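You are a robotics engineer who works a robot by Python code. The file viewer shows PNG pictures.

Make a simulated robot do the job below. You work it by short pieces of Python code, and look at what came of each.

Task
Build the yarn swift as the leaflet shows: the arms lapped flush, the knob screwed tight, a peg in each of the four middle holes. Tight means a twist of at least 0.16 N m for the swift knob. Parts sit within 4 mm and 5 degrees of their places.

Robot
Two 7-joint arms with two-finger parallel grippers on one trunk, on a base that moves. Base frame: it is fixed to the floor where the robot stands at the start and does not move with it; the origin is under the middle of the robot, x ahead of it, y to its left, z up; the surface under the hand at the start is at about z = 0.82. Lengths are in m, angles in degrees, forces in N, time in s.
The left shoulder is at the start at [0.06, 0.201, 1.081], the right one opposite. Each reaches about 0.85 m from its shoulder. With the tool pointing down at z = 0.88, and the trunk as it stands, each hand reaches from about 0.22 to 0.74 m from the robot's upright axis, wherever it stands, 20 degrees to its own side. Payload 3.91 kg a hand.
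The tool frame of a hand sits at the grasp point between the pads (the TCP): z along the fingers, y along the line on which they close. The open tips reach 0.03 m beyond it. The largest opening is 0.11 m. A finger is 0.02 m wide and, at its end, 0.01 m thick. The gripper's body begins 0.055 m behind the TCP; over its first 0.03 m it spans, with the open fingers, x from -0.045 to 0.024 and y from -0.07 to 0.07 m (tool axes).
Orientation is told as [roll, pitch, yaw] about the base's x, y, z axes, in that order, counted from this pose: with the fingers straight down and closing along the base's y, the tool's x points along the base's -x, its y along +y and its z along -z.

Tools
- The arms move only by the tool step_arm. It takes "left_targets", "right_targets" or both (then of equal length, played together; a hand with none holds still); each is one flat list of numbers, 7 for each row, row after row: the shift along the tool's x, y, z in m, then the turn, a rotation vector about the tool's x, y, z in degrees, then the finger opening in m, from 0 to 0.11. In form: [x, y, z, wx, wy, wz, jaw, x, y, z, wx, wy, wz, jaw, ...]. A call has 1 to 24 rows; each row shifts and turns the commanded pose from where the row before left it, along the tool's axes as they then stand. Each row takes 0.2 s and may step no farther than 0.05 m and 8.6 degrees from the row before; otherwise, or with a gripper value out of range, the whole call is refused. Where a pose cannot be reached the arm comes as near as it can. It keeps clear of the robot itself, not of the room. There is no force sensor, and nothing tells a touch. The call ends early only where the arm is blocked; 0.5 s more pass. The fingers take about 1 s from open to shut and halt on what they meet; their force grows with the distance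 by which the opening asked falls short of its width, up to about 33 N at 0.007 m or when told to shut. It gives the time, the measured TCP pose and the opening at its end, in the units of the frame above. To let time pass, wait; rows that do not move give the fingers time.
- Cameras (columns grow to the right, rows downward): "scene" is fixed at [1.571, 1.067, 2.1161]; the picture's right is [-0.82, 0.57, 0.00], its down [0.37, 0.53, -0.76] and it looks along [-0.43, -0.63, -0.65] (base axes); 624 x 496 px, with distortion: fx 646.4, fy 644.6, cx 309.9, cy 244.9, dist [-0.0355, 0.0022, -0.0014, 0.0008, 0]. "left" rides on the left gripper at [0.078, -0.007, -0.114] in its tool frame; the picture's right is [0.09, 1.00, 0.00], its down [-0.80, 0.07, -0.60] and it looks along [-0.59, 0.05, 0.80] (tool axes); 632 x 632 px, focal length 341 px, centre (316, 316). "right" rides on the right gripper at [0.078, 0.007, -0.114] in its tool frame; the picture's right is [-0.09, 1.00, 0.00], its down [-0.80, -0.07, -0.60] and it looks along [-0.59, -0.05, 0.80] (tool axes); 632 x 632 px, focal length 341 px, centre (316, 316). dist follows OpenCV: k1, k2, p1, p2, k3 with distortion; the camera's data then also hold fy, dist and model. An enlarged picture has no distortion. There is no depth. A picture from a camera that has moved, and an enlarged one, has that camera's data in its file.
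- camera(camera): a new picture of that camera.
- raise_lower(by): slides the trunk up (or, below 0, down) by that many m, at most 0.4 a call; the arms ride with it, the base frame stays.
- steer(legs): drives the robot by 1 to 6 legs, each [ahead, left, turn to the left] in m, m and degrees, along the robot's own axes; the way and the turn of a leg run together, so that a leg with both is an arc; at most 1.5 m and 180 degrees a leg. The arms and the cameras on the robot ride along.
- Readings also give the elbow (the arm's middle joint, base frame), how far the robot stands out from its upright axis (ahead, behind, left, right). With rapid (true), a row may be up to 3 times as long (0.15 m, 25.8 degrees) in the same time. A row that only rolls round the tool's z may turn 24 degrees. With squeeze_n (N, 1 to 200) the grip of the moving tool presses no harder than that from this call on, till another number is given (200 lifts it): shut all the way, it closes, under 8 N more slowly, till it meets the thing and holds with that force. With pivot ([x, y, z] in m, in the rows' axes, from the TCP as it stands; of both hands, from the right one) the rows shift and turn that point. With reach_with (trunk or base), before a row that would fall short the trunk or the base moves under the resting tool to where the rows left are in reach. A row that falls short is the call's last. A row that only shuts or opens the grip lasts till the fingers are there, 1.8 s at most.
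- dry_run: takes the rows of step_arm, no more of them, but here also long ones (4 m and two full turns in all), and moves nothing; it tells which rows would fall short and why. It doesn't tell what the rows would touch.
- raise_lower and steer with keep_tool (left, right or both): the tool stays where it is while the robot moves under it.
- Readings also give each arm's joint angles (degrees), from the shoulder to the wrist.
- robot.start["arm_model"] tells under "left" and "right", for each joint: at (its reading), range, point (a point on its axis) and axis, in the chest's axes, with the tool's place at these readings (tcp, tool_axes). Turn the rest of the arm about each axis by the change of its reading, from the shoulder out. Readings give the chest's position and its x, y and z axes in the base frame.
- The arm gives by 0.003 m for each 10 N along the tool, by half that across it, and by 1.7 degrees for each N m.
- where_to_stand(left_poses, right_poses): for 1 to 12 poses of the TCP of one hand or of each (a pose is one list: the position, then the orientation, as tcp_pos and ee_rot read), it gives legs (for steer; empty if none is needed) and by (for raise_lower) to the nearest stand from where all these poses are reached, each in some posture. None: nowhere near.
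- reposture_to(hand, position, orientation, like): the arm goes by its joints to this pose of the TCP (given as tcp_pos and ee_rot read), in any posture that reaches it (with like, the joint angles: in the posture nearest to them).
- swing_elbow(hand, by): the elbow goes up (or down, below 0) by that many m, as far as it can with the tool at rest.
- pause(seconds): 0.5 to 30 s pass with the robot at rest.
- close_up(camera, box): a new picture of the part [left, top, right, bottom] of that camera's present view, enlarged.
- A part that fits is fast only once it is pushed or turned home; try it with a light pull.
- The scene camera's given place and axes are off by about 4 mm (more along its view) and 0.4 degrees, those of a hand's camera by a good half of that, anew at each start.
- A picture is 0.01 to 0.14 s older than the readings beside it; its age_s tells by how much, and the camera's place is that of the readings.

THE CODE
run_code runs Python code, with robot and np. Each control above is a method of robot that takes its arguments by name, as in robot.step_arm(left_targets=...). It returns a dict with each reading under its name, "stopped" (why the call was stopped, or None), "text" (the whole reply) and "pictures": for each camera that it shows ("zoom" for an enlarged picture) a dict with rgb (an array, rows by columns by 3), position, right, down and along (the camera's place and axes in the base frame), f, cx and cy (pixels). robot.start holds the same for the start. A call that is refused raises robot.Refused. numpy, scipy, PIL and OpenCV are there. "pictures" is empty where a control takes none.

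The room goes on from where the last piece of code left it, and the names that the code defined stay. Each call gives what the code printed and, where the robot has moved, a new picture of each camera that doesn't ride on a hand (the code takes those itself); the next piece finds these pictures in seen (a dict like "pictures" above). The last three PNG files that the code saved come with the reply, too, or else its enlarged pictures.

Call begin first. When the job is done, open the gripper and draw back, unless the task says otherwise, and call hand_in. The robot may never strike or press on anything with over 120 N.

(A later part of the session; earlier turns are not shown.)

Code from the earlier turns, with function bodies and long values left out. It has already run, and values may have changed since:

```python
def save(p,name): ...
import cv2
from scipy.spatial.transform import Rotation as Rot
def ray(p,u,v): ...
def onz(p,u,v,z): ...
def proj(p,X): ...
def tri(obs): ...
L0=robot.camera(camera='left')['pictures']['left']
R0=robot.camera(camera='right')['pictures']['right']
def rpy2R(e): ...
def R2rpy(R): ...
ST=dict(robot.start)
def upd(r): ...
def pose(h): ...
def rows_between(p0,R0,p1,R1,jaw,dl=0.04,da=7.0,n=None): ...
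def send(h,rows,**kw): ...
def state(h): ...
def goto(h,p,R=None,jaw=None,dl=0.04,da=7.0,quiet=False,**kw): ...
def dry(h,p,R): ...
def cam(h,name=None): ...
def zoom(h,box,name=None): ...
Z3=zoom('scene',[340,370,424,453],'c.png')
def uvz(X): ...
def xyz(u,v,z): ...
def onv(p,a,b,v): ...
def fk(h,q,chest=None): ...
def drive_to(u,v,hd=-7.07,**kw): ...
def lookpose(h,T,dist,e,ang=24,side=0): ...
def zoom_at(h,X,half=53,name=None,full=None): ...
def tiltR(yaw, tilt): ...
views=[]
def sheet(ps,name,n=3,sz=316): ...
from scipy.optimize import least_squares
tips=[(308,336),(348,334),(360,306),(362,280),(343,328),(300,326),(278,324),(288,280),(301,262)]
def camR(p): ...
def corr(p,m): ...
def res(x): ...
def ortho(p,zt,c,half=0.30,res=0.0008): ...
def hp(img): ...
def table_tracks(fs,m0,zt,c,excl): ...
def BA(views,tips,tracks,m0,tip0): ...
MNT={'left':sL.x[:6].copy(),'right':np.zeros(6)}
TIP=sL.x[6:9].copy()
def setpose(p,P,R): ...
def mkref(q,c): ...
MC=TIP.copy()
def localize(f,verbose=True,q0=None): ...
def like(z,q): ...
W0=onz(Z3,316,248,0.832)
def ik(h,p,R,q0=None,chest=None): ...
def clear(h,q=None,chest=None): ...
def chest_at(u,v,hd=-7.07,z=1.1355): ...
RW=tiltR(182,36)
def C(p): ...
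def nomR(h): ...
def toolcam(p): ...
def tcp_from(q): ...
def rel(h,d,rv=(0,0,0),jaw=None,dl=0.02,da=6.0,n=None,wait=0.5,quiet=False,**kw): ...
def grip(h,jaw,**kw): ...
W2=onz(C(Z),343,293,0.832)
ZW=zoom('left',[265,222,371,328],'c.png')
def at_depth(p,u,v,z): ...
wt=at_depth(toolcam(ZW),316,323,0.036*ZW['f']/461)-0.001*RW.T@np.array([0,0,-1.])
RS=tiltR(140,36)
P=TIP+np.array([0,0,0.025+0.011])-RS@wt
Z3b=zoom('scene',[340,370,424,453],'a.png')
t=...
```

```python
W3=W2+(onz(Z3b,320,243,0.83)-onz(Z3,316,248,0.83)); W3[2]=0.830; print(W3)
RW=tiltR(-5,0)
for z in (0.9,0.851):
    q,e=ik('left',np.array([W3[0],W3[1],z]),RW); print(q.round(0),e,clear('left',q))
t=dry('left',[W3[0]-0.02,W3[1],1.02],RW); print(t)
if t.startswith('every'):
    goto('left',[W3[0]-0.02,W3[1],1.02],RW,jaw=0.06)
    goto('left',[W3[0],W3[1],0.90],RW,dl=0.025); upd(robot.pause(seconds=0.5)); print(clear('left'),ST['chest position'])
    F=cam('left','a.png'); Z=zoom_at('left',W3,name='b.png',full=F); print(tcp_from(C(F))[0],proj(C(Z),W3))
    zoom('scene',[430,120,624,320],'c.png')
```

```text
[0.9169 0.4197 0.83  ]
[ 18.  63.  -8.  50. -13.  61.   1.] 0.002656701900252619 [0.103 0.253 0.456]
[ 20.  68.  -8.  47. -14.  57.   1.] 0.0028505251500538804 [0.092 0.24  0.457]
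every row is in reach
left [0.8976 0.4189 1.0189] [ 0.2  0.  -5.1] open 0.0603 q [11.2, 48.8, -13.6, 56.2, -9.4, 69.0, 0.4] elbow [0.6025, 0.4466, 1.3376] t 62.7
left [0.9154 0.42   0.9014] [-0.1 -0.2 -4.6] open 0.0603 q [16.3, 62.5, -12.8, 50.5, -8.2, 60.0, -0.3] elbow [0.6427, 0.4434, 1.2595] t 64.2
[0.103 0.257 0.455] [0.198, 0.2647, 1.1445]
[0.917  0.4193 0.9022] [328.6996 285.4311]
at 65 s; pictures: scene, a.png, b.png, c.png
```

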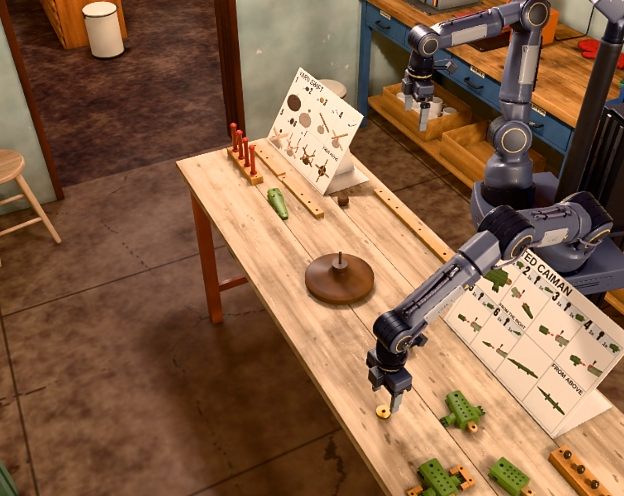

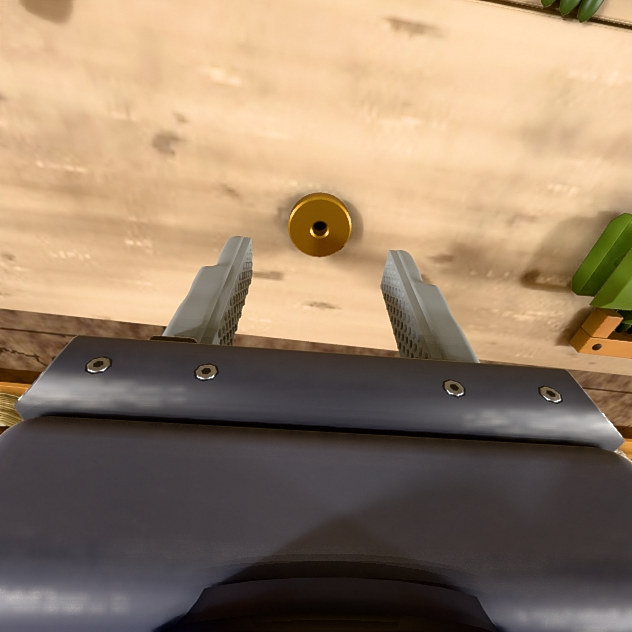

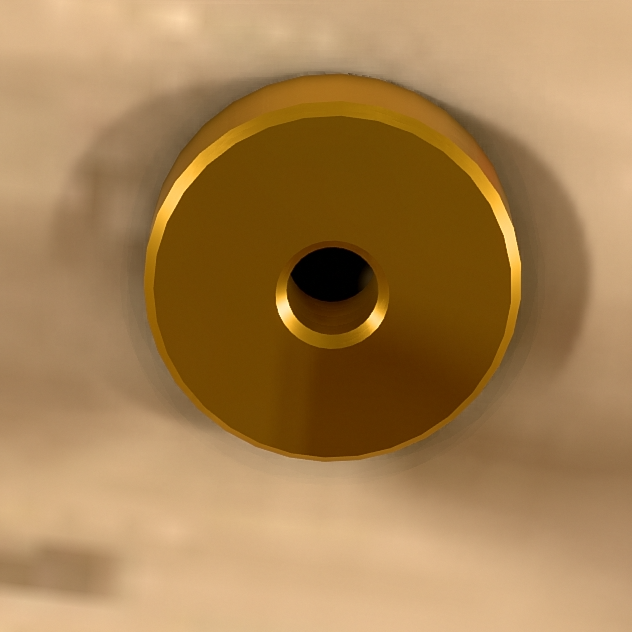

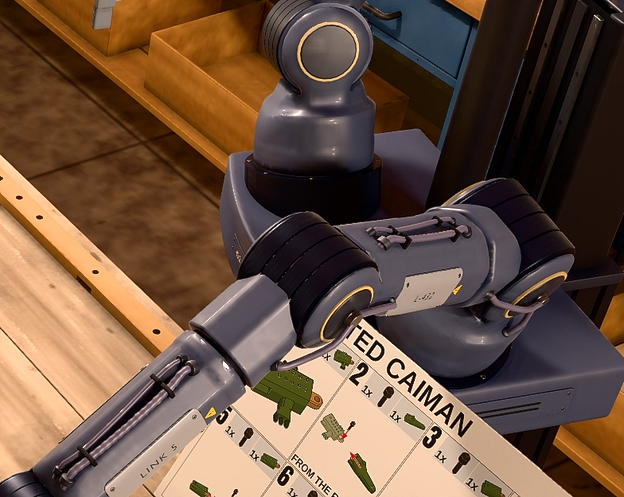

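```python
W4=onz(C(Z),332,295,0.830); T=tcp_from(C(F))[0]; print(W4,np.linalg.norm(onz(C(Z),144,285,0.829)-onz(C(Z),521,280,0.829)))
d=W4-T; d[2]=-0.045; rel('left',d,dl=0.015)
F=cam('left'); Z=zoom_at('left',W4,name='a.png',full=F); print(tcp_from(C(F))[0],proj(C(Z),W4),clear('left'))
```

```text
[0.9178 0.4201 0.83  ] 0.03602320026111162
left [0.9179 0.4222 0.857 ] [-0.1 -0.2 -4.8] open 0.0603 q [18.2, 67.7, -12.6, 48.3, -8.1, 56.7, -0.6] elbow [0.6514, 0.4399, 1.234] t 66.4
[0.9171 0.4238 0.8556] [331.6635 287.4191] [0.093 0.244 0.456]
at 66 s; pictures: scene, a.png
```

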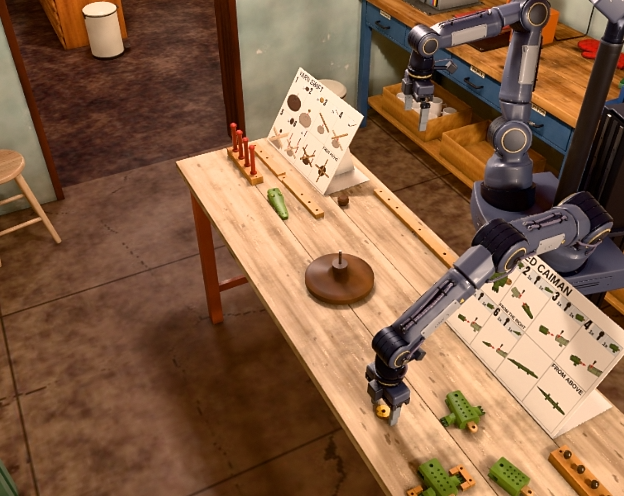

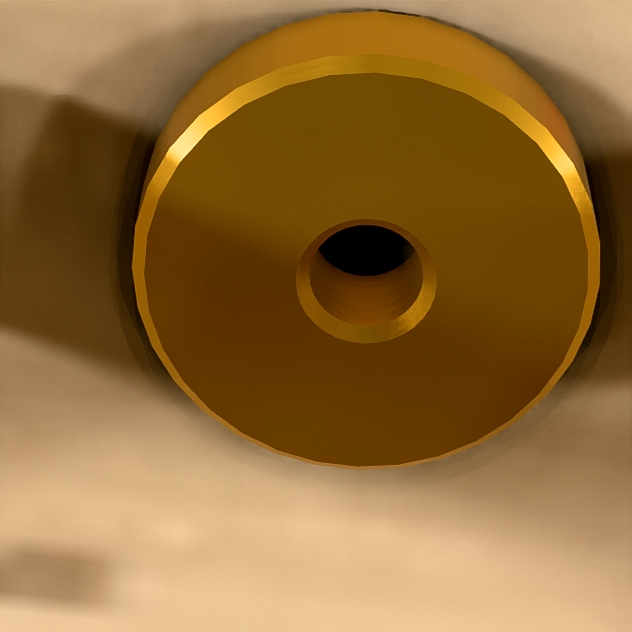

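```python
W4=onz(C(Z),366,282,0.830); T=tcp_from(C(F))[0]; dia=np.linalg.norm(onz(C(Z),132,262,0.829)-onz(C(Z),600,262,0.829)); print(W4-T,dia)
hcam=(C(Z)['position'][2]-0.829); dz=hcam*(0.036/dia-1); print('true z',T[2]+dz)
d=W4-T; d[2]=0.851-(T[2]+dz+0.857)/2; rel('left',d)
grip('left',0.0,squeeze_n=25)
F=cam('left'); Z=zoom('left',[265,222,371,328],'a.png')
rel('left',[0,0,0.015],dl=0.005,wait=3)
F=cam('left','b.png'); ZW=zoom('left',[265,222,371,328],'c.png')
```

```text
[ 0.0003 -0.0011 -0.0256] 0.0360042050346082
true z 0.855603000107667
left [0.9172 0.419  0.8504] [-0.1 -0.2 -4.8] open 0.0603 q [18.2, 68.3, -12.6, 48.1, -8.1, 56.3, -0.5] elbow [0.6585, 0.4398, 1.2255] t 67.3
left [0.9171 0.4191 0.8508] [-0.1 -0.1 -4.7] open 0.0344 q [18.3, 68.6, -12.5, 47.3, -8.0, 57.0, -0.6] elbow [0.655, 0.4422, 1.228] t 69.5
left [0.9171 0.4208 0.8667] [-0.1 -0.1 -4.7] open 0.0344 q [17.8, 66.8, -12.6, 48.4, -8.1, 57.9, -0.6] elbow [0.647, 0.4417, 1.2399] t 73.6
at 74 s; pictures: scene, a.png, b.png, c.png
```

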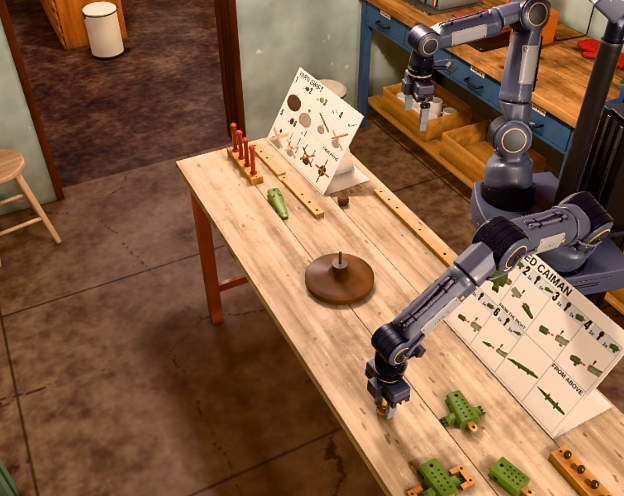

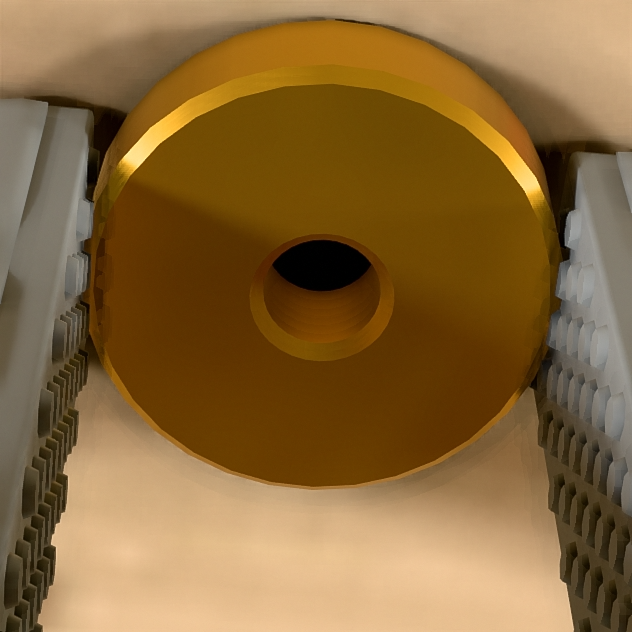

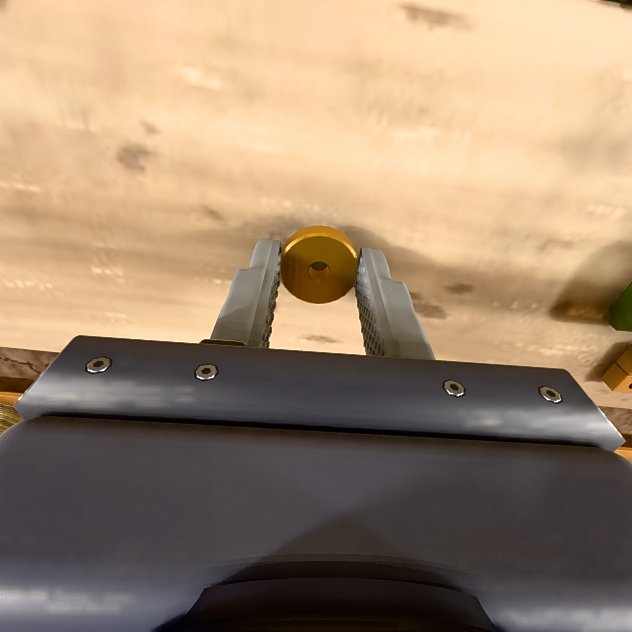

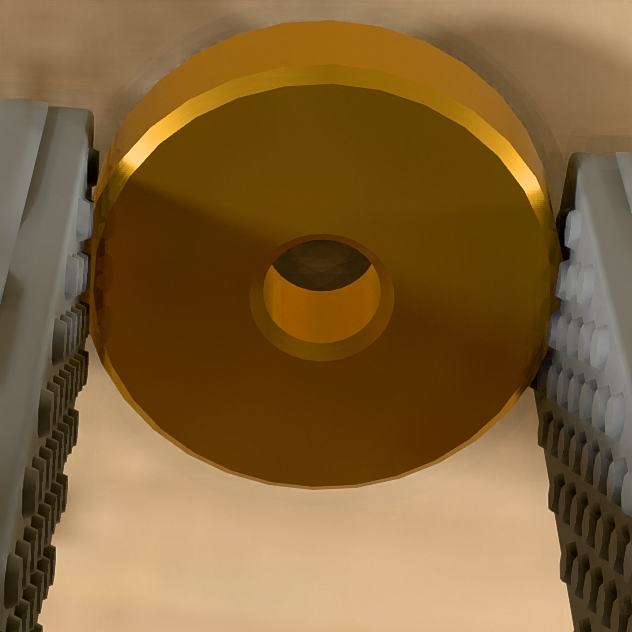

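```python
wt=onz(toolcam(ZW),322,298,0.0208); print(wt)
for P in ([0.86,0.17,0.875],[0.733,-0.006,0.92]):
    q,e=ik('left',np.array(P),RW); print(q.round(0),e,clear('left',q))
goto('left',[0.86,0.17,0.885],RW,dl=0.015)
if ST['left_opening']>0.03:
    goto('left',[0.83,0.12,0.99],RW,dl=0.012)
if ST['left_opening']>0.03:
    goto('left',TIP+np.array([0,0,0.025])-RW@wt+[0,0,0.0],RW,dl=0.012); upd(robot.pause(seconds=0.5))
F=cam('left','a.png'); Z=zoom('left',[265,212,371,318],'b.png'); q=localize(F); T,R=tcp_from(q); print(T,R2rpy(R),proj(like(Z,q),TIP),T+R@wt-TIP)
```

```text
[0.0006 0.0001 0.0208]
[ -7.  75. -14.  48.  -8.  59.  24.] 0.0014409423259371305 [0.097 0.241 0.437]
[-28.  78. -13.  48.  -6.  63.  45.] 0.0024645897250990595 [0.112 0.232 0.421]
left [0.8594 0.1679 0.885 ] [-0.1  0.1 -5.1] open 0.0344 q [-7.1, 73.4, -14.0, 49.0, -7.7, 59.4, 24.1] elbow [0.6218, 0.3031, 1.2492] t 78.2
left [0.83   0.1201 0.9905] [ 0.   0.1 -5.1] open 0.0344 q [-15.9, 65.0, -14.1, 50.3, -7.5, 68.9, 29.6] elbow [0.5871, 0.2866, 1.3062] t 80.7
left [ 0.7332 -0.0045  0.9797] [ 0.   0.1 -5.1] open 0.0344 q [-29.7, 71.6, -13.1, 48.8, -6.2, 68.6, 44.4] elbow [0.54, 0.2158, 1.3014] t 83.9
loc n 40 d mm [ 0.2622 -1.7584 -0.2689] deg [ 0.1157 -0.0233 -0.0365] rms 0.116
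[ 0.7335 -0.005   0.98  ] [ 0.0707  0.1631 -5.0823] [307.0216 231.3657] [-0.0004  0.0011  0.0223]
at 84 s; pictures: scene, a.png, b.png
```

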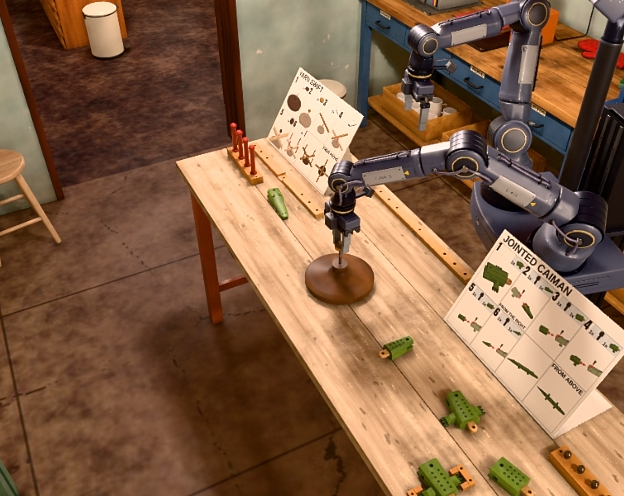

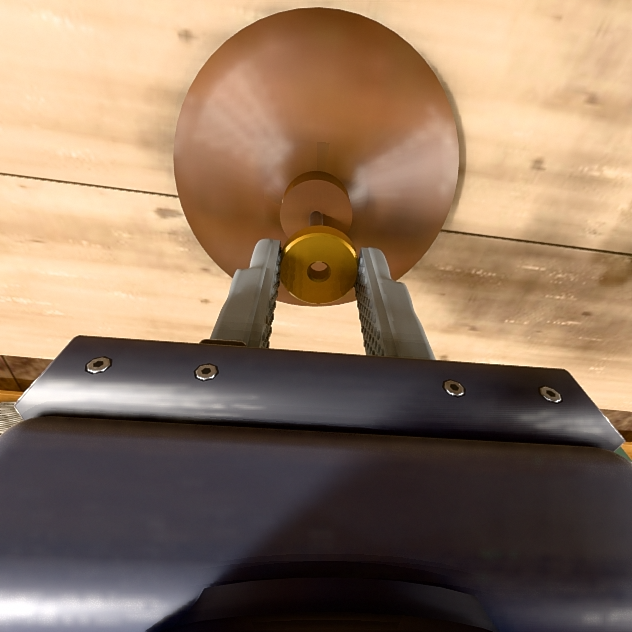

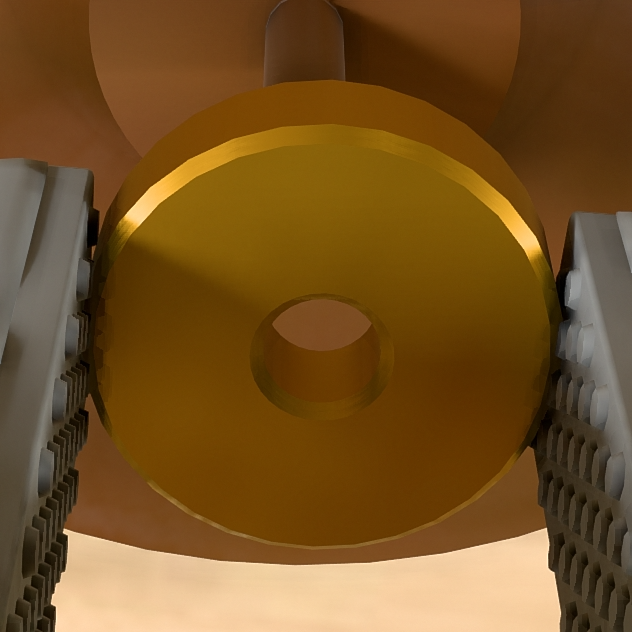

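```python
def wash_err():
    F=cam('left'); q=localize(F); T,R=tcp_from(q); e=T+R@wt-TIP; print('err mm',e*1000,R2rpy(R)); return e,F,q
rel('left',[0.0004,-0.0011,-0.010],dl=0.005)
e,F,q=wash_err()
if np.linalg.norm(e[:2])>0.0004:
    rel('left',[-e[0],-e[1],0]); e,F,q=wash_err()
Z=zoom('left',[265,212,371,318],'a.png'); print(proj(like(Z,q),TIP))
zoom('scene',[298,212,382,295],'b.png')
```

```text
left [ 0.7334 -0.0052  0.9688] [ 0.   0.1 -5.1] open 0.0344 q [-29.4, 72.6, -13.1, 48.8, -6.2, 67.7, 44.4] elbow [0.5477, 0.2164, 1.2947] t 85.7
loc n 32 d mm [ 0.6299 -0.1544  0.4967] deg [ 0.0468 -0.0415 -0.0073] rms 0.072
err mm [ 0.0851  0.6412 11.6301] [ 0.0806  0.1616 -5.0628]
left [ 0.7344 -0.007   0.968 ] [-0.1  0.1 -5.1] open 0.0344 q [-29.3, 72.9, -13.1, 48.2, -6.2, 67.9, 44.4] elbow [0.5451, 0.2152, 1.2911] t 86.7
loc n 32 d mm [ 1.1729 -0.6505  1.4172] deg [ 0.018   0.067  -0.0217] rms 0.064
err mm [ 0.4585 -0.3429 11.4835] [ 0.0258  0.0577 -5.0871]
[325.4271 281.2265]
at 87 s; pictures: scene, a.png, b.png
```

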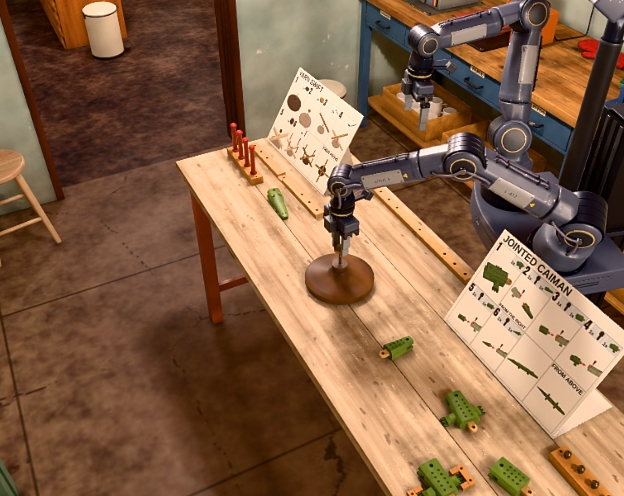

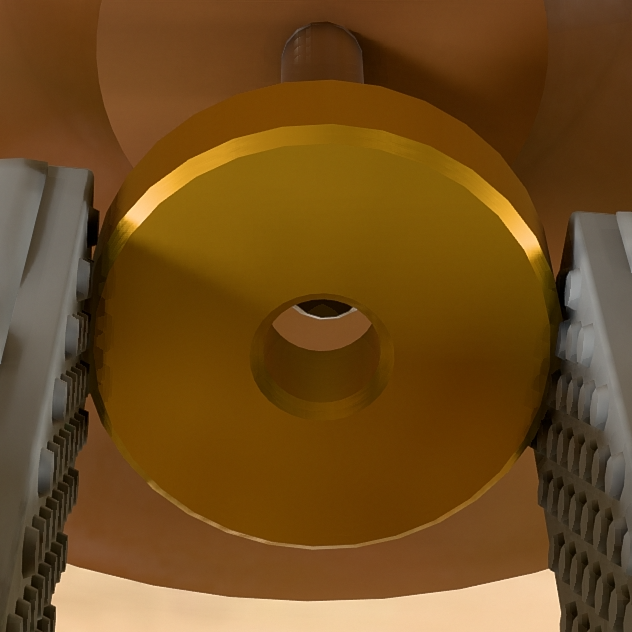

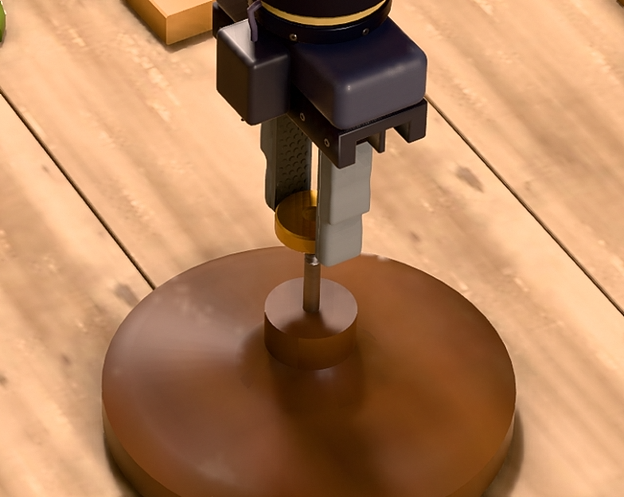

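```python
rel('left',[-0.0003,0.0002,-0.009],dl=0.002)
e,F,q=wash_err()
Z=zoom('left',[265,212,371,318],'a.png'); print(proj(like(Z,q),TIP))
```

```text
left [ 0.7346 -0.005   0.9608] [ 0.   0.1 -5.1] open 0.0344 q [-29.1, 73.5, -13.1, 48.6, -6.2, 66.9, 44.4] elbow [0.5463, 0.2127, 1.2878] t 88.7
loc n 27 d mm [0.5808 0.7056 0.6211] deg [ 0.0291  0.0281 -0.1062] rms 0.09
err mm [0.3938 0.3346 3.0026] [ 0.0385  0.0469 -5.0908]
[317.3523 333.5633]
at 89 s; pictures: scene, a.png
```

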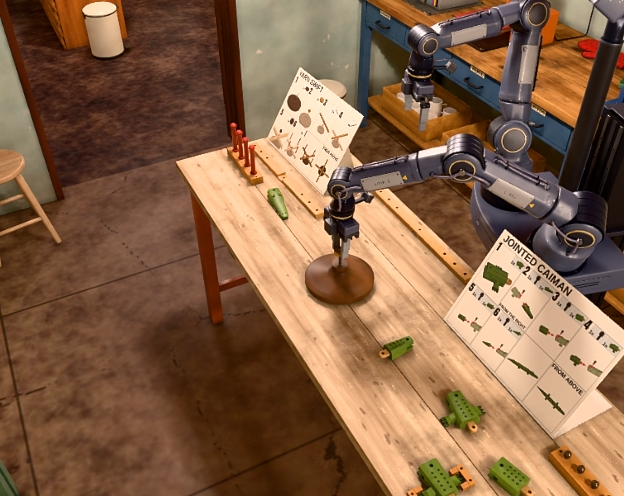

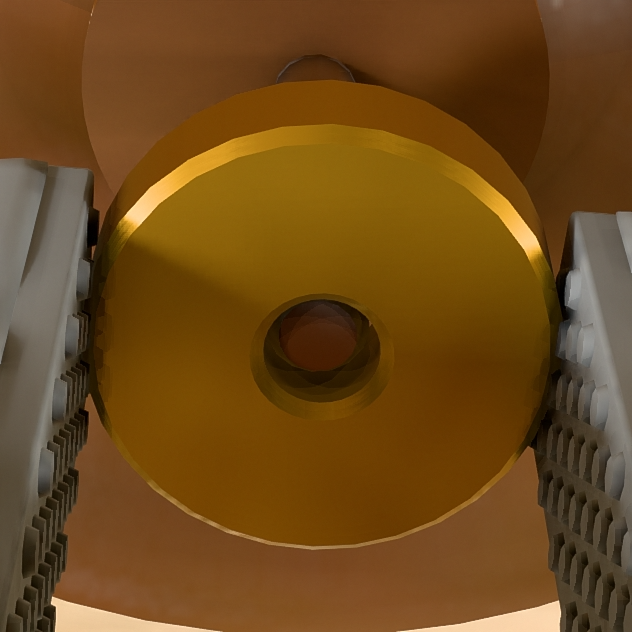

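```python
rel('left',[-0.0002,-0.0002,-0.020],dl=0.004)
e,F,q=wash_err()
rel('left',[-e[0]*0.7,-e[1]*0.7,-0.018],dl=0.004)
e,F,q=wash_err()
Z=zoom('left',[255,195,385,325],'a.png'); Zq=like(Z,q)
zoom('scene',[298,222,382,305],'b.png')
```

```text
left [ 0.7349 -0.0067  0.9423] [ 0.   0.1 -5.1] open 0.0345 q [-28.4, 75.3, -13.0, 48.5, -6.2, 65.1, 44.3] elbow [0.5491, 0.2089, 1.2799] t 90.6
loc n 16 d mm [ 0.3894 -0.3721  0.0391] deg [-0.0157  0.0377 -0.0563] rms 0.125
err mm [  0.7593   0.0755 -17.3051] [ 0.1234  0.0728 -5.0811]
left [ 0.733  -0.0064  0.924 ] [ 0.   0.1 -5.1] open 0.0345 q [-28.1, 77.0, -13.1, 48.3, -6.2, 63.6, 44.5] elbow [0.55, 0.2048, 1.2679] t 92.4
loc n 6 d mm [0.5787 0.553  0.6594] deg [-0.0304  0.0651 -0.0439] rms 0.152
err mm [  0.5199  -0.7134 -33.6438] [ 0.0803  0.0381 -5.0109]
at 92 s; pictures: scene, a.png, b.png
```

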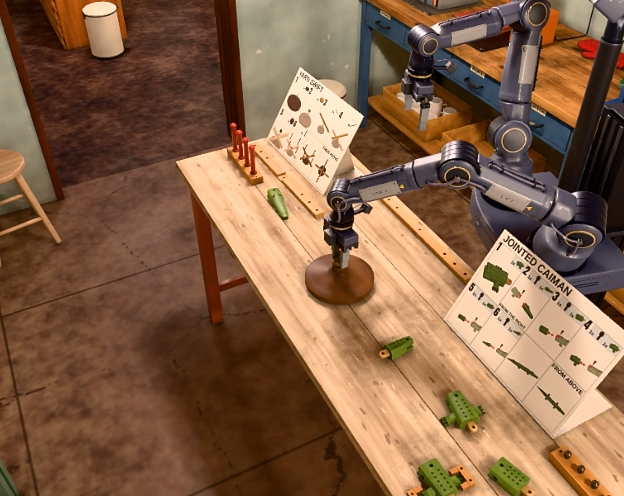

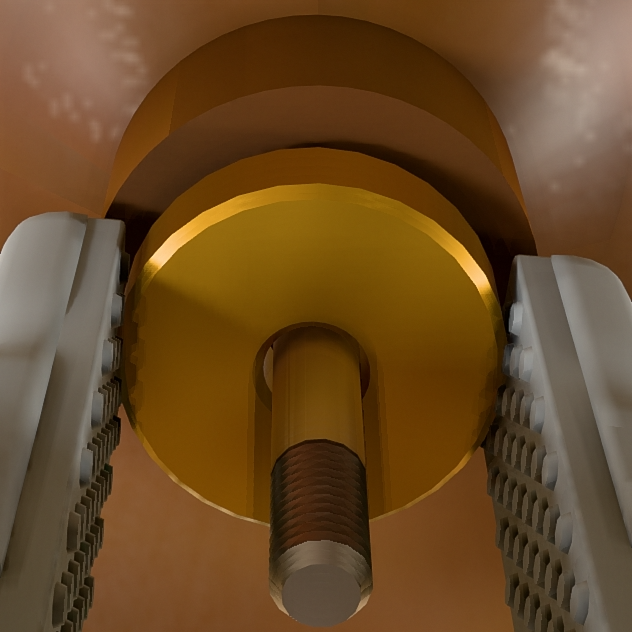

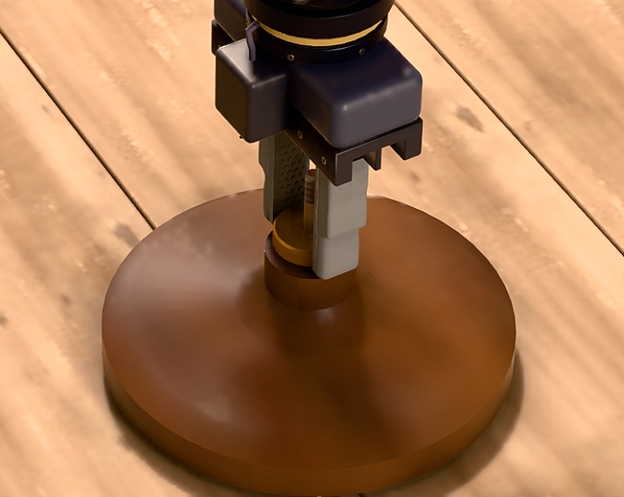

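```python
rel('left',[0,0,-0.003],dl=0.002)
grip('left',0.06)
rel('left',[0,0,0.10],dl=0.025)
F=cam('left','a.png'); q=localize(F); Z=zoom_at('left',TIP-[0,0,0.02],name='b.png',full=F); Zq=like(Z,q); print(proj(Zq,TIP),proj(Zq,TIP-[0,0,0.037]))
zoom('scene',[298,222,382,305],'c.png')
```

```text
left [ 0.7335 -0.0069  0.9215] [ 0.  -0.1 -5.1] open 0.0345 q [-28.1, 77.1, -13.1, 48.8, -6.2, 62.8, 44.6] elbow [0.55, 0.2048, 1.2679] t 93.6
left [ 0.7322 -0.008   0.9198] [ 0.1  0.  -5.1] open 0.0607 q [-28.1, 77.2, -13.1, 48.6, -6.2, 63.0, 44.6] elbow [0.5489, 0.208, 1.2687] t 95.1
left [ 0.7333 -0.0075  1.0213] [ 0.1  0.  -5.1] open 0.0607 q [-30.8, 69.3, -13.1, 46.0, -6.2, 73.9, 44.5] elbow [0.5387, 0.225, 1.3093] t 97.2
loc n 49 d mm [ 0.8253 -0.4972 -0.1099] deg [-0.0311 -0.0078 -0.094 ] rms 0.089
[331.8554 352.3525] [328.0316 232.3747]
at 97 s; pictures: scene, a.png, b.png, c.png
```

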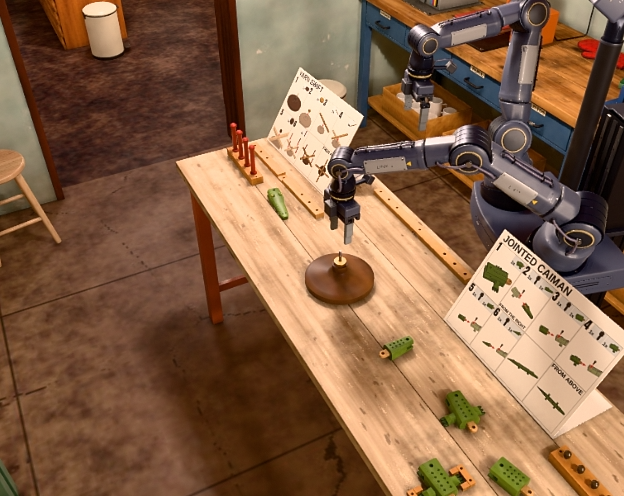

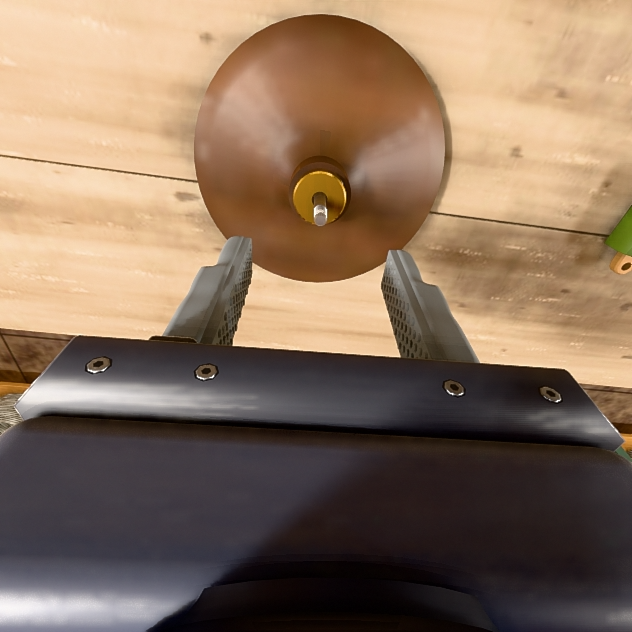

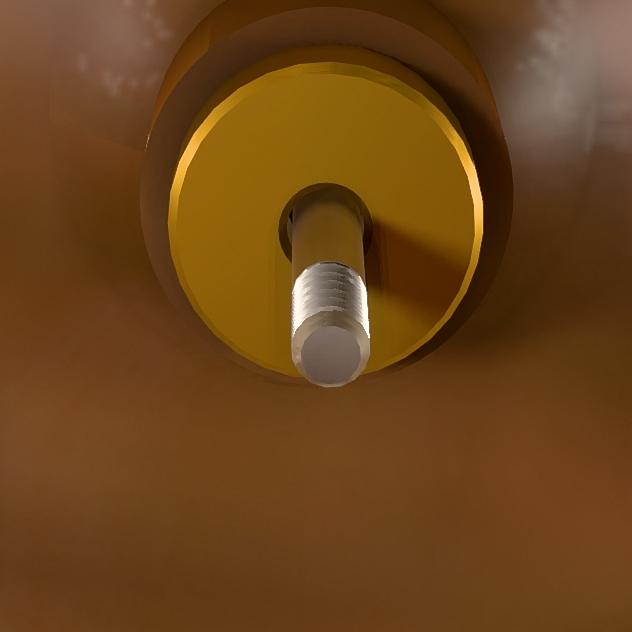

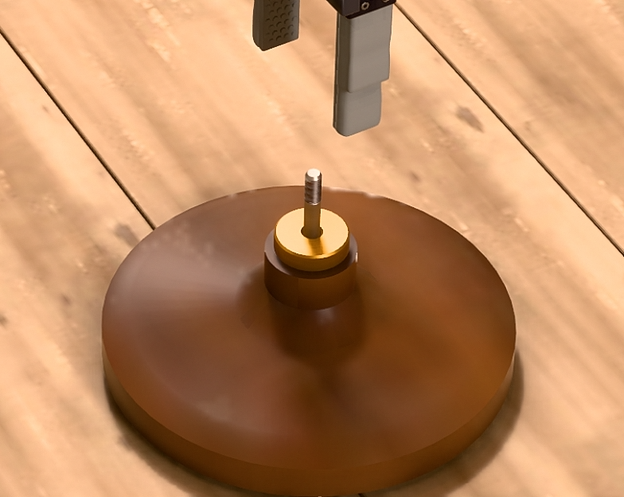

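```python
goto('left',[0.70,0.10,1.22],RW,jaw=0.08)
goto('left',[0.62,0.33,1.24],tiltR(-22,0))
r=drive_to(0.14,0.03,-7.07); state('left'); state('right')
rviews=[]
plan=[(0,0,0.24,0),(45,0,0.25,-8),(90,0,0.25,8),(135,12,0.25,0),(60,8,0.30,0),(-40,0,0.25,0),(-85,0,0.25,0)]
for yaw,t,d,s in plan:
    p,R=lookpose('right',TIP,d,tiltR(yaw,t),24,s)
    txt=dry('right',p,R)
    if not txt.startswith('every'): print('skip',yaw,txt); continue
    goto('right',p,R); upd(robot.pause(seconds=0.5))
    f=cam('right'); z=zoom_at('right',TIP,full=f); rviews.append((f,z))
sheet([v[0] for v in rviews],'a.png'); sheet([v[1] for v in rviews],'b.png')
```

```text
left [0.6974 0.1018 1.2198] [ 0.  -0.2 -5.1] open 0.0804 q [-35.5, 40.8, -14.9, 58.9, -8.8, 89.2, 41.3] elbow [0.4829, 0.3275, 1.4271] t 98.8
left [0.6207 0.3293 1.2366] [ -0.1  -0.1 -21.7] open 0.0804 q [-31.3, 1.8, -16.6, 97.6, -18.9, 86.0, 17.5] elbow [0.3783, 0.5296, 1.4634] t 100.7
robot [0.1431 0.0293 0.    ] -7.5
left [0.5383 0.1822 1.2387] [-0.1 -0.1 -6.7] open 0.0804 q [-31.3, 1.9, -16.6, 97.5, -18.8, 86.0, 17.6] elbow [0.252, 0.3126, 1.463] t 105.5
right [ 0.438  -0.2995  1.2243] [-0.3 -0.2 -7.4] open 0.1099 q [14.9, -6.7, 19.7, 104.7, -18.1, 83.4, 7.0] elbow [0.1283, -0.2939, 1.4619] t 105.5
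right [ 0.7111 -0.0149  1.0401] [0.1 0.1 0. ] open 0.1099 q [-17.7, 63.5, 23.0, 57.1, -38.8, 76.8, 37.2] elbow [0.4658, -0.2001, 1.3178] t 108.3
right [ 0.6998 -0.0012  1.0517] [-0.2  0.1 45. ] open 0.1099 q [-16.2, 63.7, 30.8, 58.4, -44.8, 79.7, -3.0] elbow [0.4685, -0.2034, 1.3116] t 110.6
right [ 0.7764 -0.029   1.0492] [ 0.2  0.  90.2] open 0.1099 q [-17.4, 76.5, 33.7, 28.6, -49.9, 90.8, -63.2] elbow [0.494, -0.1713, 1.2509] t 112.8
right [ 0.7372 -0.0007  1.0534] [ -0.1  12.2 135.1] open 0.1099 q [-18.2, 68.7, 34.8, 52.8, -61.0, 82.2, -89.7] elbow [0.4788, -0.1834, 1.2964] t 115.2
right [ 0.7274 -0.028   1.1006] [-0.2  8.1 59.8] open 0.1099 q [-21.2, 68.5, 28.5, 37.6, -46.5, 97.7, -27.4] elbow [0.4757, -0.1684, 1.2997] t 118.3
right [0.71   0.0052 1.053 ] [  0.    0.5 -39.9] open 0.1099 q [-22.1, 63.7, 18.3, 54.2, -33.8, 77.7, 76.2] elbow [0.4625, -0.1776, 1.3251] t 122.2
right [0.7222 0.0159 1.0521] [  0.3  -0.5 -85. ] open 0.1099 q [-27.3, 66.3, 9.0, 48.1, -26.4, 78.2, 117.5] elbow [0.4625, -0.1458, 1.3223] t 125.2
at 126 s; pictures: scene, a.png, b.png
```

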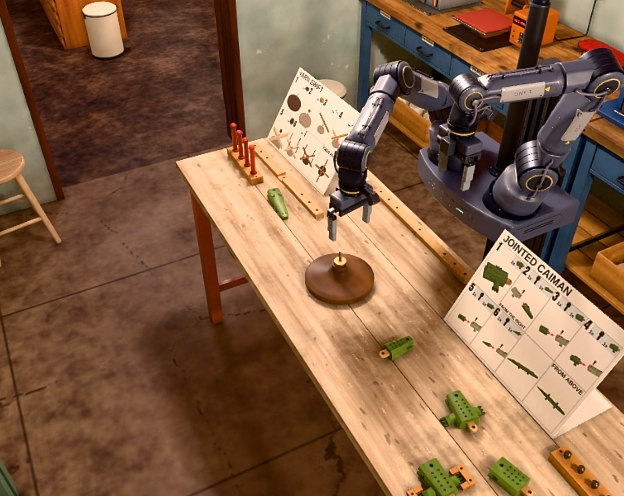

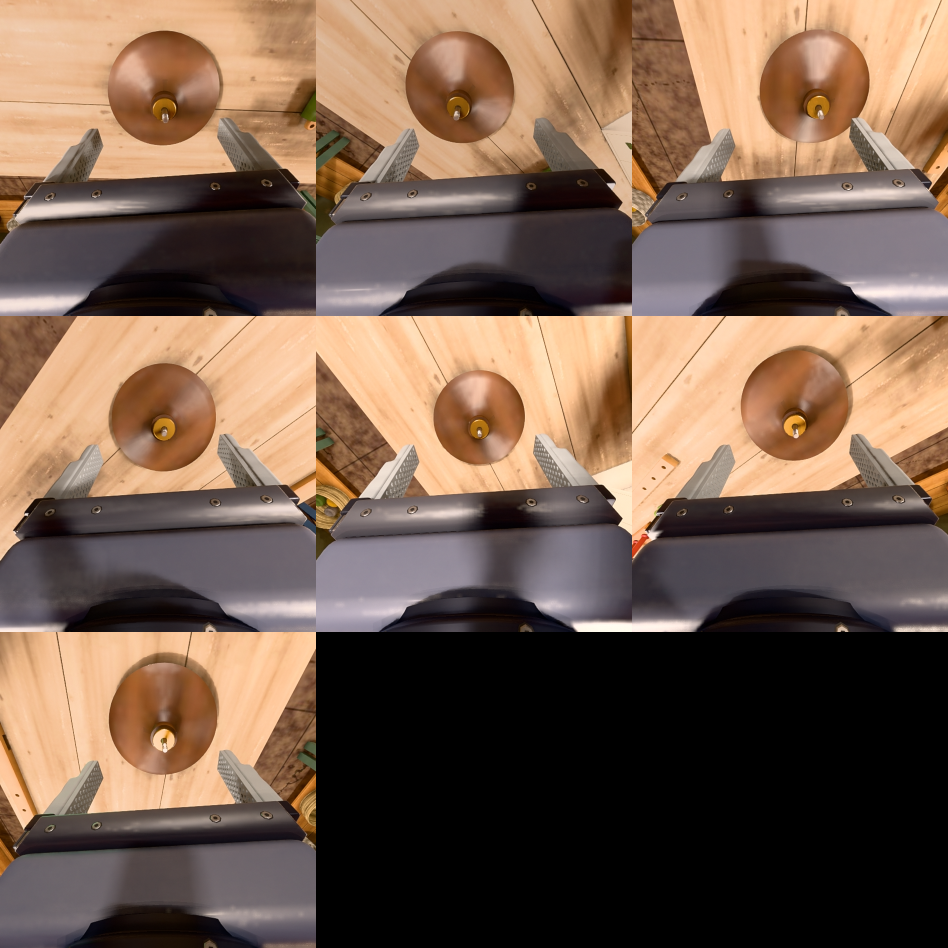

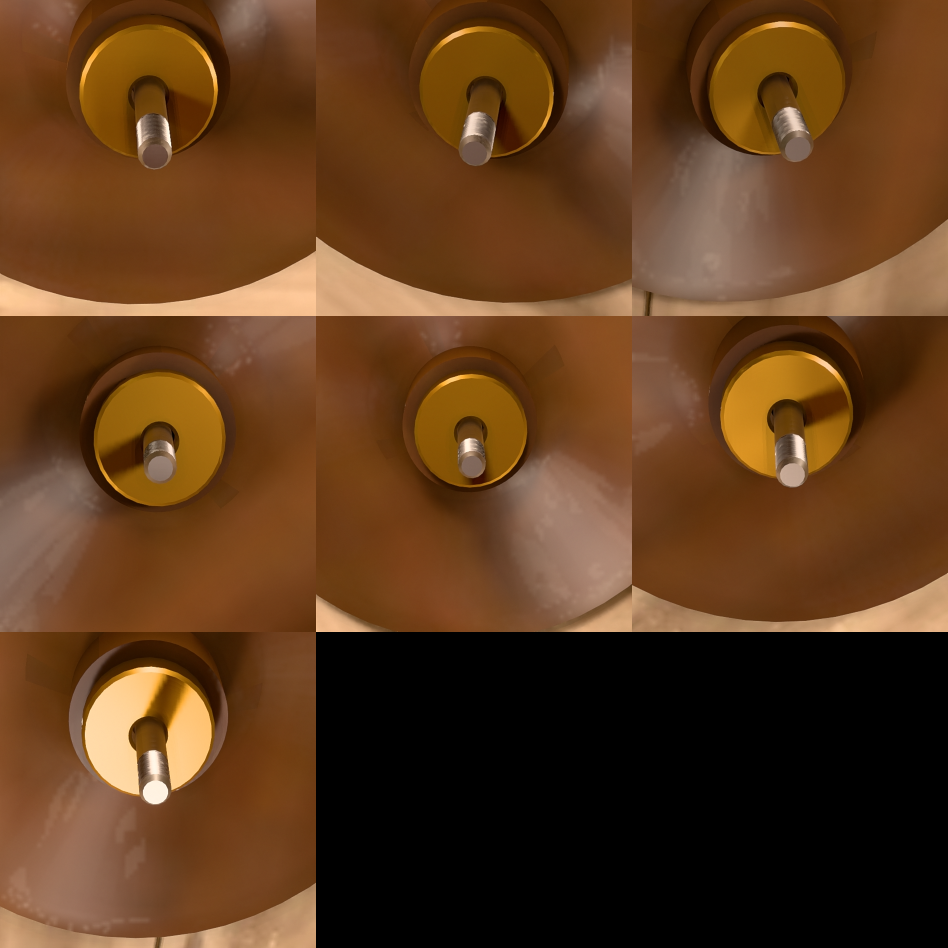

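```python
rtips=[(311,313),(319,305),(332,298),(321,306),(313,302),(320,317),(311,321)]
MNT['right']=np.zeros(6)
for it in range(3):
    ms=[]
    for f,z in rviews:
        q=localize(f,verbose=(it==2)); R=camR(f); ms.append(np.r_[R.T@(q['position']-f['position']),Rot.from_matrix(R.T@camR(q)).as_rotvec()])
    MNT['right']=np.mean(ms,0); print(MNT['right'][:3]*1000,np.degrees(MNT['right'][3:]))
allv=views+rviews; allt=tips+rtips; hid=np.array([0]*len(views)+[1]*len(rviews))
fs=[C(v[0]) for v in allv]
tracks2,O=table_tracks(fs,np.zeros(6),0.820,TIP,[((0.733,-0.006),0.105)]); print(len(tracks2))
def BA2(views,tips,tracks,hid):
    n=len(views); I=np.array([j for t in tracks for j,_ in t[1]]); K=np.array([k for k,t in enumerate(tracks) for _ in t[1]]); UV=np.array([uv for t in tracks for _,uv in t[1]])
    P0=np.array([v[0]['position'] for v in views]); Rs=np.array([camR(v[0]) for v in views])
    def poses(x):
        m=x[:12].reshape(2,6)[hid]; e=x[15:].reshape(n,6); R=Rs@Rot.from_rotvec(e[:,3:]).as_matrix(); P=P0+e[:,:3]+np.einsum('nij,nj->ni',R,m[:,:3]); return P,R@Rot.from_rotvec(m[:,3:]).as_matrix()
    def res(x):
        P,R=poses(x); d=np.einsum('nij,nj->ni',R[I],np.c_[(UV-316)/341,np.ones(len(UV))]); X=P[I]+d*((0.820-P[I,2])/d[:,2])[:,None]
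        M=np.stack([np.bincount(K,X[:,a])/np.bincount(K) for a in range(3)],1)
        c=np.einsum('nji,nj->ni',R[I],M[K]-P[I]); r=(316+341*c[:,:2]/c[:,2:]-UV)/0.15
        r=r/(1+(r**2).sum(1,keepdims=True)/4)**0.35
        o=list(r.ravel())
        for i,(v,t) in enumerate(zip(views,tips)):
            c=R[i].T@(x[12:15]-P[i]); z=v[1]; o+=list((np.array([z['cx'],z['cy']])+z['f']*c[:2]/c[2]-t)/1.2)
        e=x[15:].reshape(n,6); m=x[:12].reshape(2,6)
        return np.r_[o,m[:,:3].ravel()/0.0025,m[:,3:].ravel()/np.radians(0.25),e[:,:3].ravel()/0.0007,e[:,3:].ravel()/np.radians(0.06)]
    s=least_squares(res,np.r_[MNT['left'],MNT['right'],TIP,np.zeros(6*n)],x_scale=0.001)
    sd=np.sqrt(np.diag(np.linalg.inv(s.jac.T@s.jac))); m=s.x[:12].reshape(2,6)
    print('mount',m[:,:3]*1000,np.degrees(m[:,3:]),'sd',sd[:3]*1000,np.degrees(sd[3:6]),'tip',s.x[12:15],sd[12:15],'rms',np.sqrt(np.mean(s.fun[:2*len(UV)]**2))*0.15)
    e=s.x[15:].reshape(n,6); print(np.c_[e[:,:3]*1000,np.degrees(e[:,3:])].round(2)); print('tipres',(s.fun[2*len(UV):2*len(UV)+2*n]*1.2).round(1))
    return s,poses(s.x)
s2,P2=BA2(allv,allt,tracks2,hid)
```

```text
[-0.373   0.9216  0.6971] [0.0302 0.0315 0.1601]
[-0.4758  0.9901  0.7242] [0.0412 0.0432 0.1678]
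loc n 56 d mm [-0.136   0.6773 -0.0617] deg [ 0.0664 -0.0173 -0.025 ] rms 0.109
loc n 67 d mm [0.2066 0.3108 0.2833] deg [ 0.038  -0.1004 -0.0482] rms 0.074
loc n 73 d mm [1.4363 0.914  0.1971] deg [-0.0372  0.0039  0.0577] rms 0.127
loc n 31 d mm [-0.0075  0.9766 -0.6905] deg [ 0.0665  0.0351 -0.0109] rms 0.102
loc n 67 d mm [0.3066 1.3613 0.3092] deg [-0.0848  0.0555  0.0302] rms 0.086
loc n 90 d mm [-1.0185  0.9738 -0.0102] deg [-0.0149 -0.0104 -0.006 ] rms 0.107
loc n 32 d mm [ 0.5881  1.7587 -0.3296] deg [-0.0127  0.0462  0.009 ] rms 0.091
[-0.4918  1.0098  0.7305] [0.0442 0.045  0.1687]
290
mount [[-1.3346  1.7821  2.2372]
 [-0.8543  0.9459  0.3752]] [[-0.1114  0.0363 -0.108 ]
 [ 0.0356  0.0911  0.1248]] sd [0.2809 0.485  1.2415] [0.0231 0.0542 0.0844] tip [ 0.733  -0.0064  0.9373] [0.0002 0.0002 0.0004] rms 0.0663594019548157
[[-0.55 -0.32 -0.69 -0.07  0.05  0.04]
 [-0.67 -1.11  0.43  0.05 -0.06 -0.04]
 [ 0.67 -1.45  0.4   0.   -0.04 -0.03]
 [ 0.16 -0.88  0.48 -0.09  0.02  0.03]
 [-0.17  0.72  1.65  0.    0.03 -0.02]
 [ 0.11  0.25 -0.51  0.06 -0.04  0.05]
 [-0.39 -0.49 -1.55  0.01  0.01 -0.01]
 [ 0.06  0.21  0.43  0.01  0.   -0.03]
 [-0.03 -0.49 -0.65  0.    0.03 -0.01]
 [-0.23  0.36 -0.17  0.04 -0.02 -0.01]
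 [ 0.22 -0.08  0.26  0.04 -0.08 -0.04]
 [ 1.12  0.55  0.25 -0.04 -0.    0.05]
 [-0.25  0.26 -0.68  0.04  0.02 -0.02]
 [ 0.14  1.07  0.32 -0.08  0.05  0.02]
 [-0.78  0.44  0.07  0.01 -0.02 -0.01]
 [ 0.59  0.98 -0.26  0.    0.04  0.02]]
tipres [ 0.6 -0.6 -0.5  0.2  2.3  0.9 -0.5 -0.5  0.2  0.6 -0.6  0.9  1.1  0.1  0.6  0.1  0.6  0.9 -0.4 -1.5 -0.9  0.8 -0.3 -0.5 -0.1 -0.2 -0.3 -2.   0.6  0.1 -0.4
 -0.4]
at 126 s; pictures: none, as the robot has not moved
```

```python
MNT['left'],MNT['right']=s2.x[:12].reshape(2,6).copy(); TIP=s2.x[12:15].copy()
REF=[setpose(v[0],P,R) for v,P,R in zip(allv,*P2)]
MAP=[]
for q in REF:
    g,mk,X=mkref(q,MC); pts=cv2.goodFeaturesToTrack(g,70,0.02,14,mask=mk,blockSize=11).reshape(-1,2).astype(int); MAP.append((g,pts,X))
RA=tiltR(83,0)
for z in (1.05,0.85):
    q,e=ik('right',xyz(0.643,-0.418,z),RA,[10,40,20,80,-30,70,-100]); print(q.round(0),round(e,2),clear('right',q))
goto('right',xyz(0.68,-0.15,1.08),tiltR(0,0),jaw=0.11)
t=dry('right',xyz(0.645,-0.39,1.08),RA); print(t)
if t.startswith('every'):
    goto('right',xyz(0.645,-0.39,1.08),RA); upd(robot.pause(seconds=0.5)); print(clear('right'))
    FA1=cam('right','a.png'); ZA1=zoom_at('right',xyz(0.643,-0.458,0.835),name='b.png',full=FA1)
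```

```text
[  30.   34.   11.   75.  -27.   67. -102.] 0.0 [0.225 0.245 0.222]
[ 35.  54.   7.  76. -34.  45. -98.] 0.0 [0.161 0.138 0.224]
right [ 0.6562 -0.2324  1.0768] [0.1 0.2 0.1] open 0.1099 q [7.8, 40.3, 26.2, 79.9, -38.0, 72.6, 20.9] elbow [0.3741, -0.3386, 1.3749] t 129.5
every row is in reach
right [ 0.5908 -0.4665  1.0824] [ 0.2 -0.3 82.9] open 0.1099 q [44.1, 35.3, 41.5, 75.6, -43.4, 77.2, -88.8] elbow [0.2866, -0.4365, 1.3585] t 133.0
[0.22  0.248 0.225]
at 134 s; pictures: scene, a.png, b.png
```

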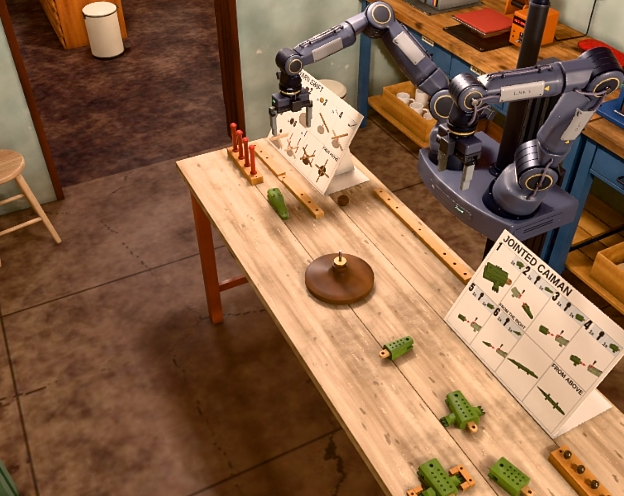

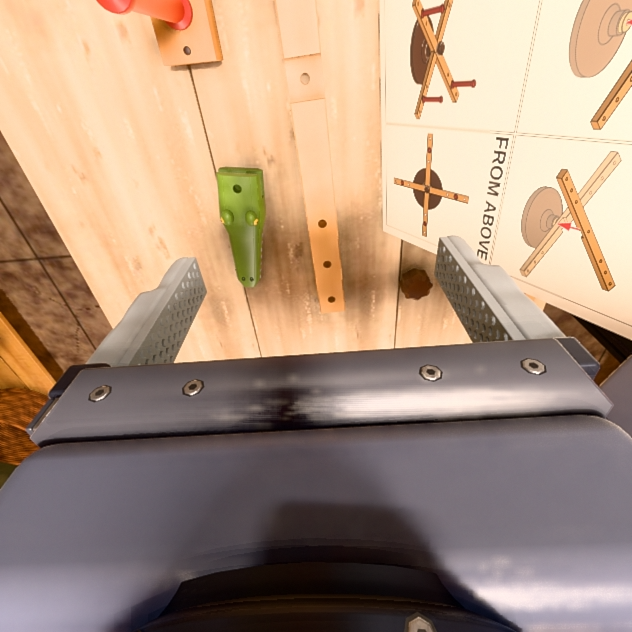

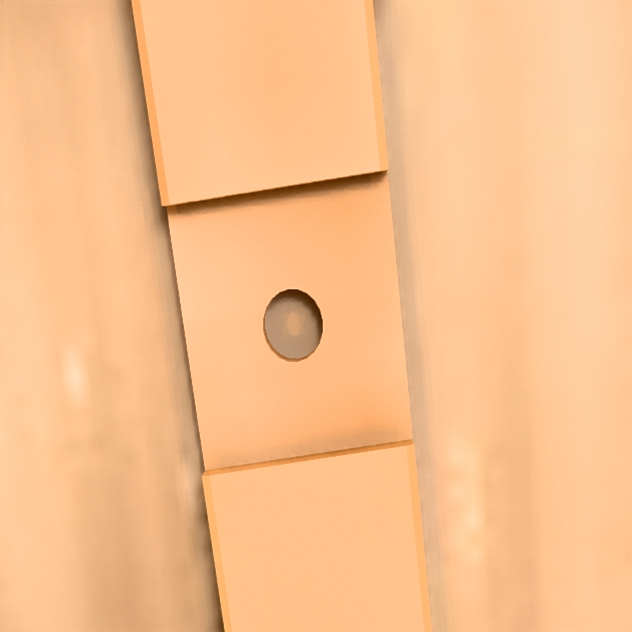

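```python
q=C(ZA1)
for zt in (0.836,0.838,0.84):
    c=[onz(q,*p,zt-0.001) for p in [(162,205),(388,170),(414,441),(202,474)]]; print(zt,[round(np.linalg.norm(c[i]-c[(i+1)%4]),4) for i in range(4)])
hc=onz(q,293,325,0.829); print('hole',uvz(hc),np.linalg.norm(onz(q,263,325,0.829)-onz(q,323,325,0.829)), 'floor w',np.linalg.norm(onz(q,169,213,0.829)-onz(q,388,178,0.829)))
Zh=zoom('right',[270,205,385,320],'a.png')
zoom('right',[385,0,632,247],'b.png')
zoom('right',[375,120,495,240],'c.png')
```

```text
0.836 [np.float64(0.0323), np.float64(0.0325), np.float64(0.0324), np.float64(0.0328)]
0.838 [np.float64(0.0321), np.float64(0.0324), np.float64(0.0322), np.float64(0.0326)]
0.84 [np.float64(0.032), np.float64(0.0322), np.float64(0.032), np.float64(0.0325)]
hole [ 0.6465 -0.4564  0.829 ] 0.008917939557762536 floor w 0.03191072062138332
at 134 s; pictures: a.png, b.png, c.png
```

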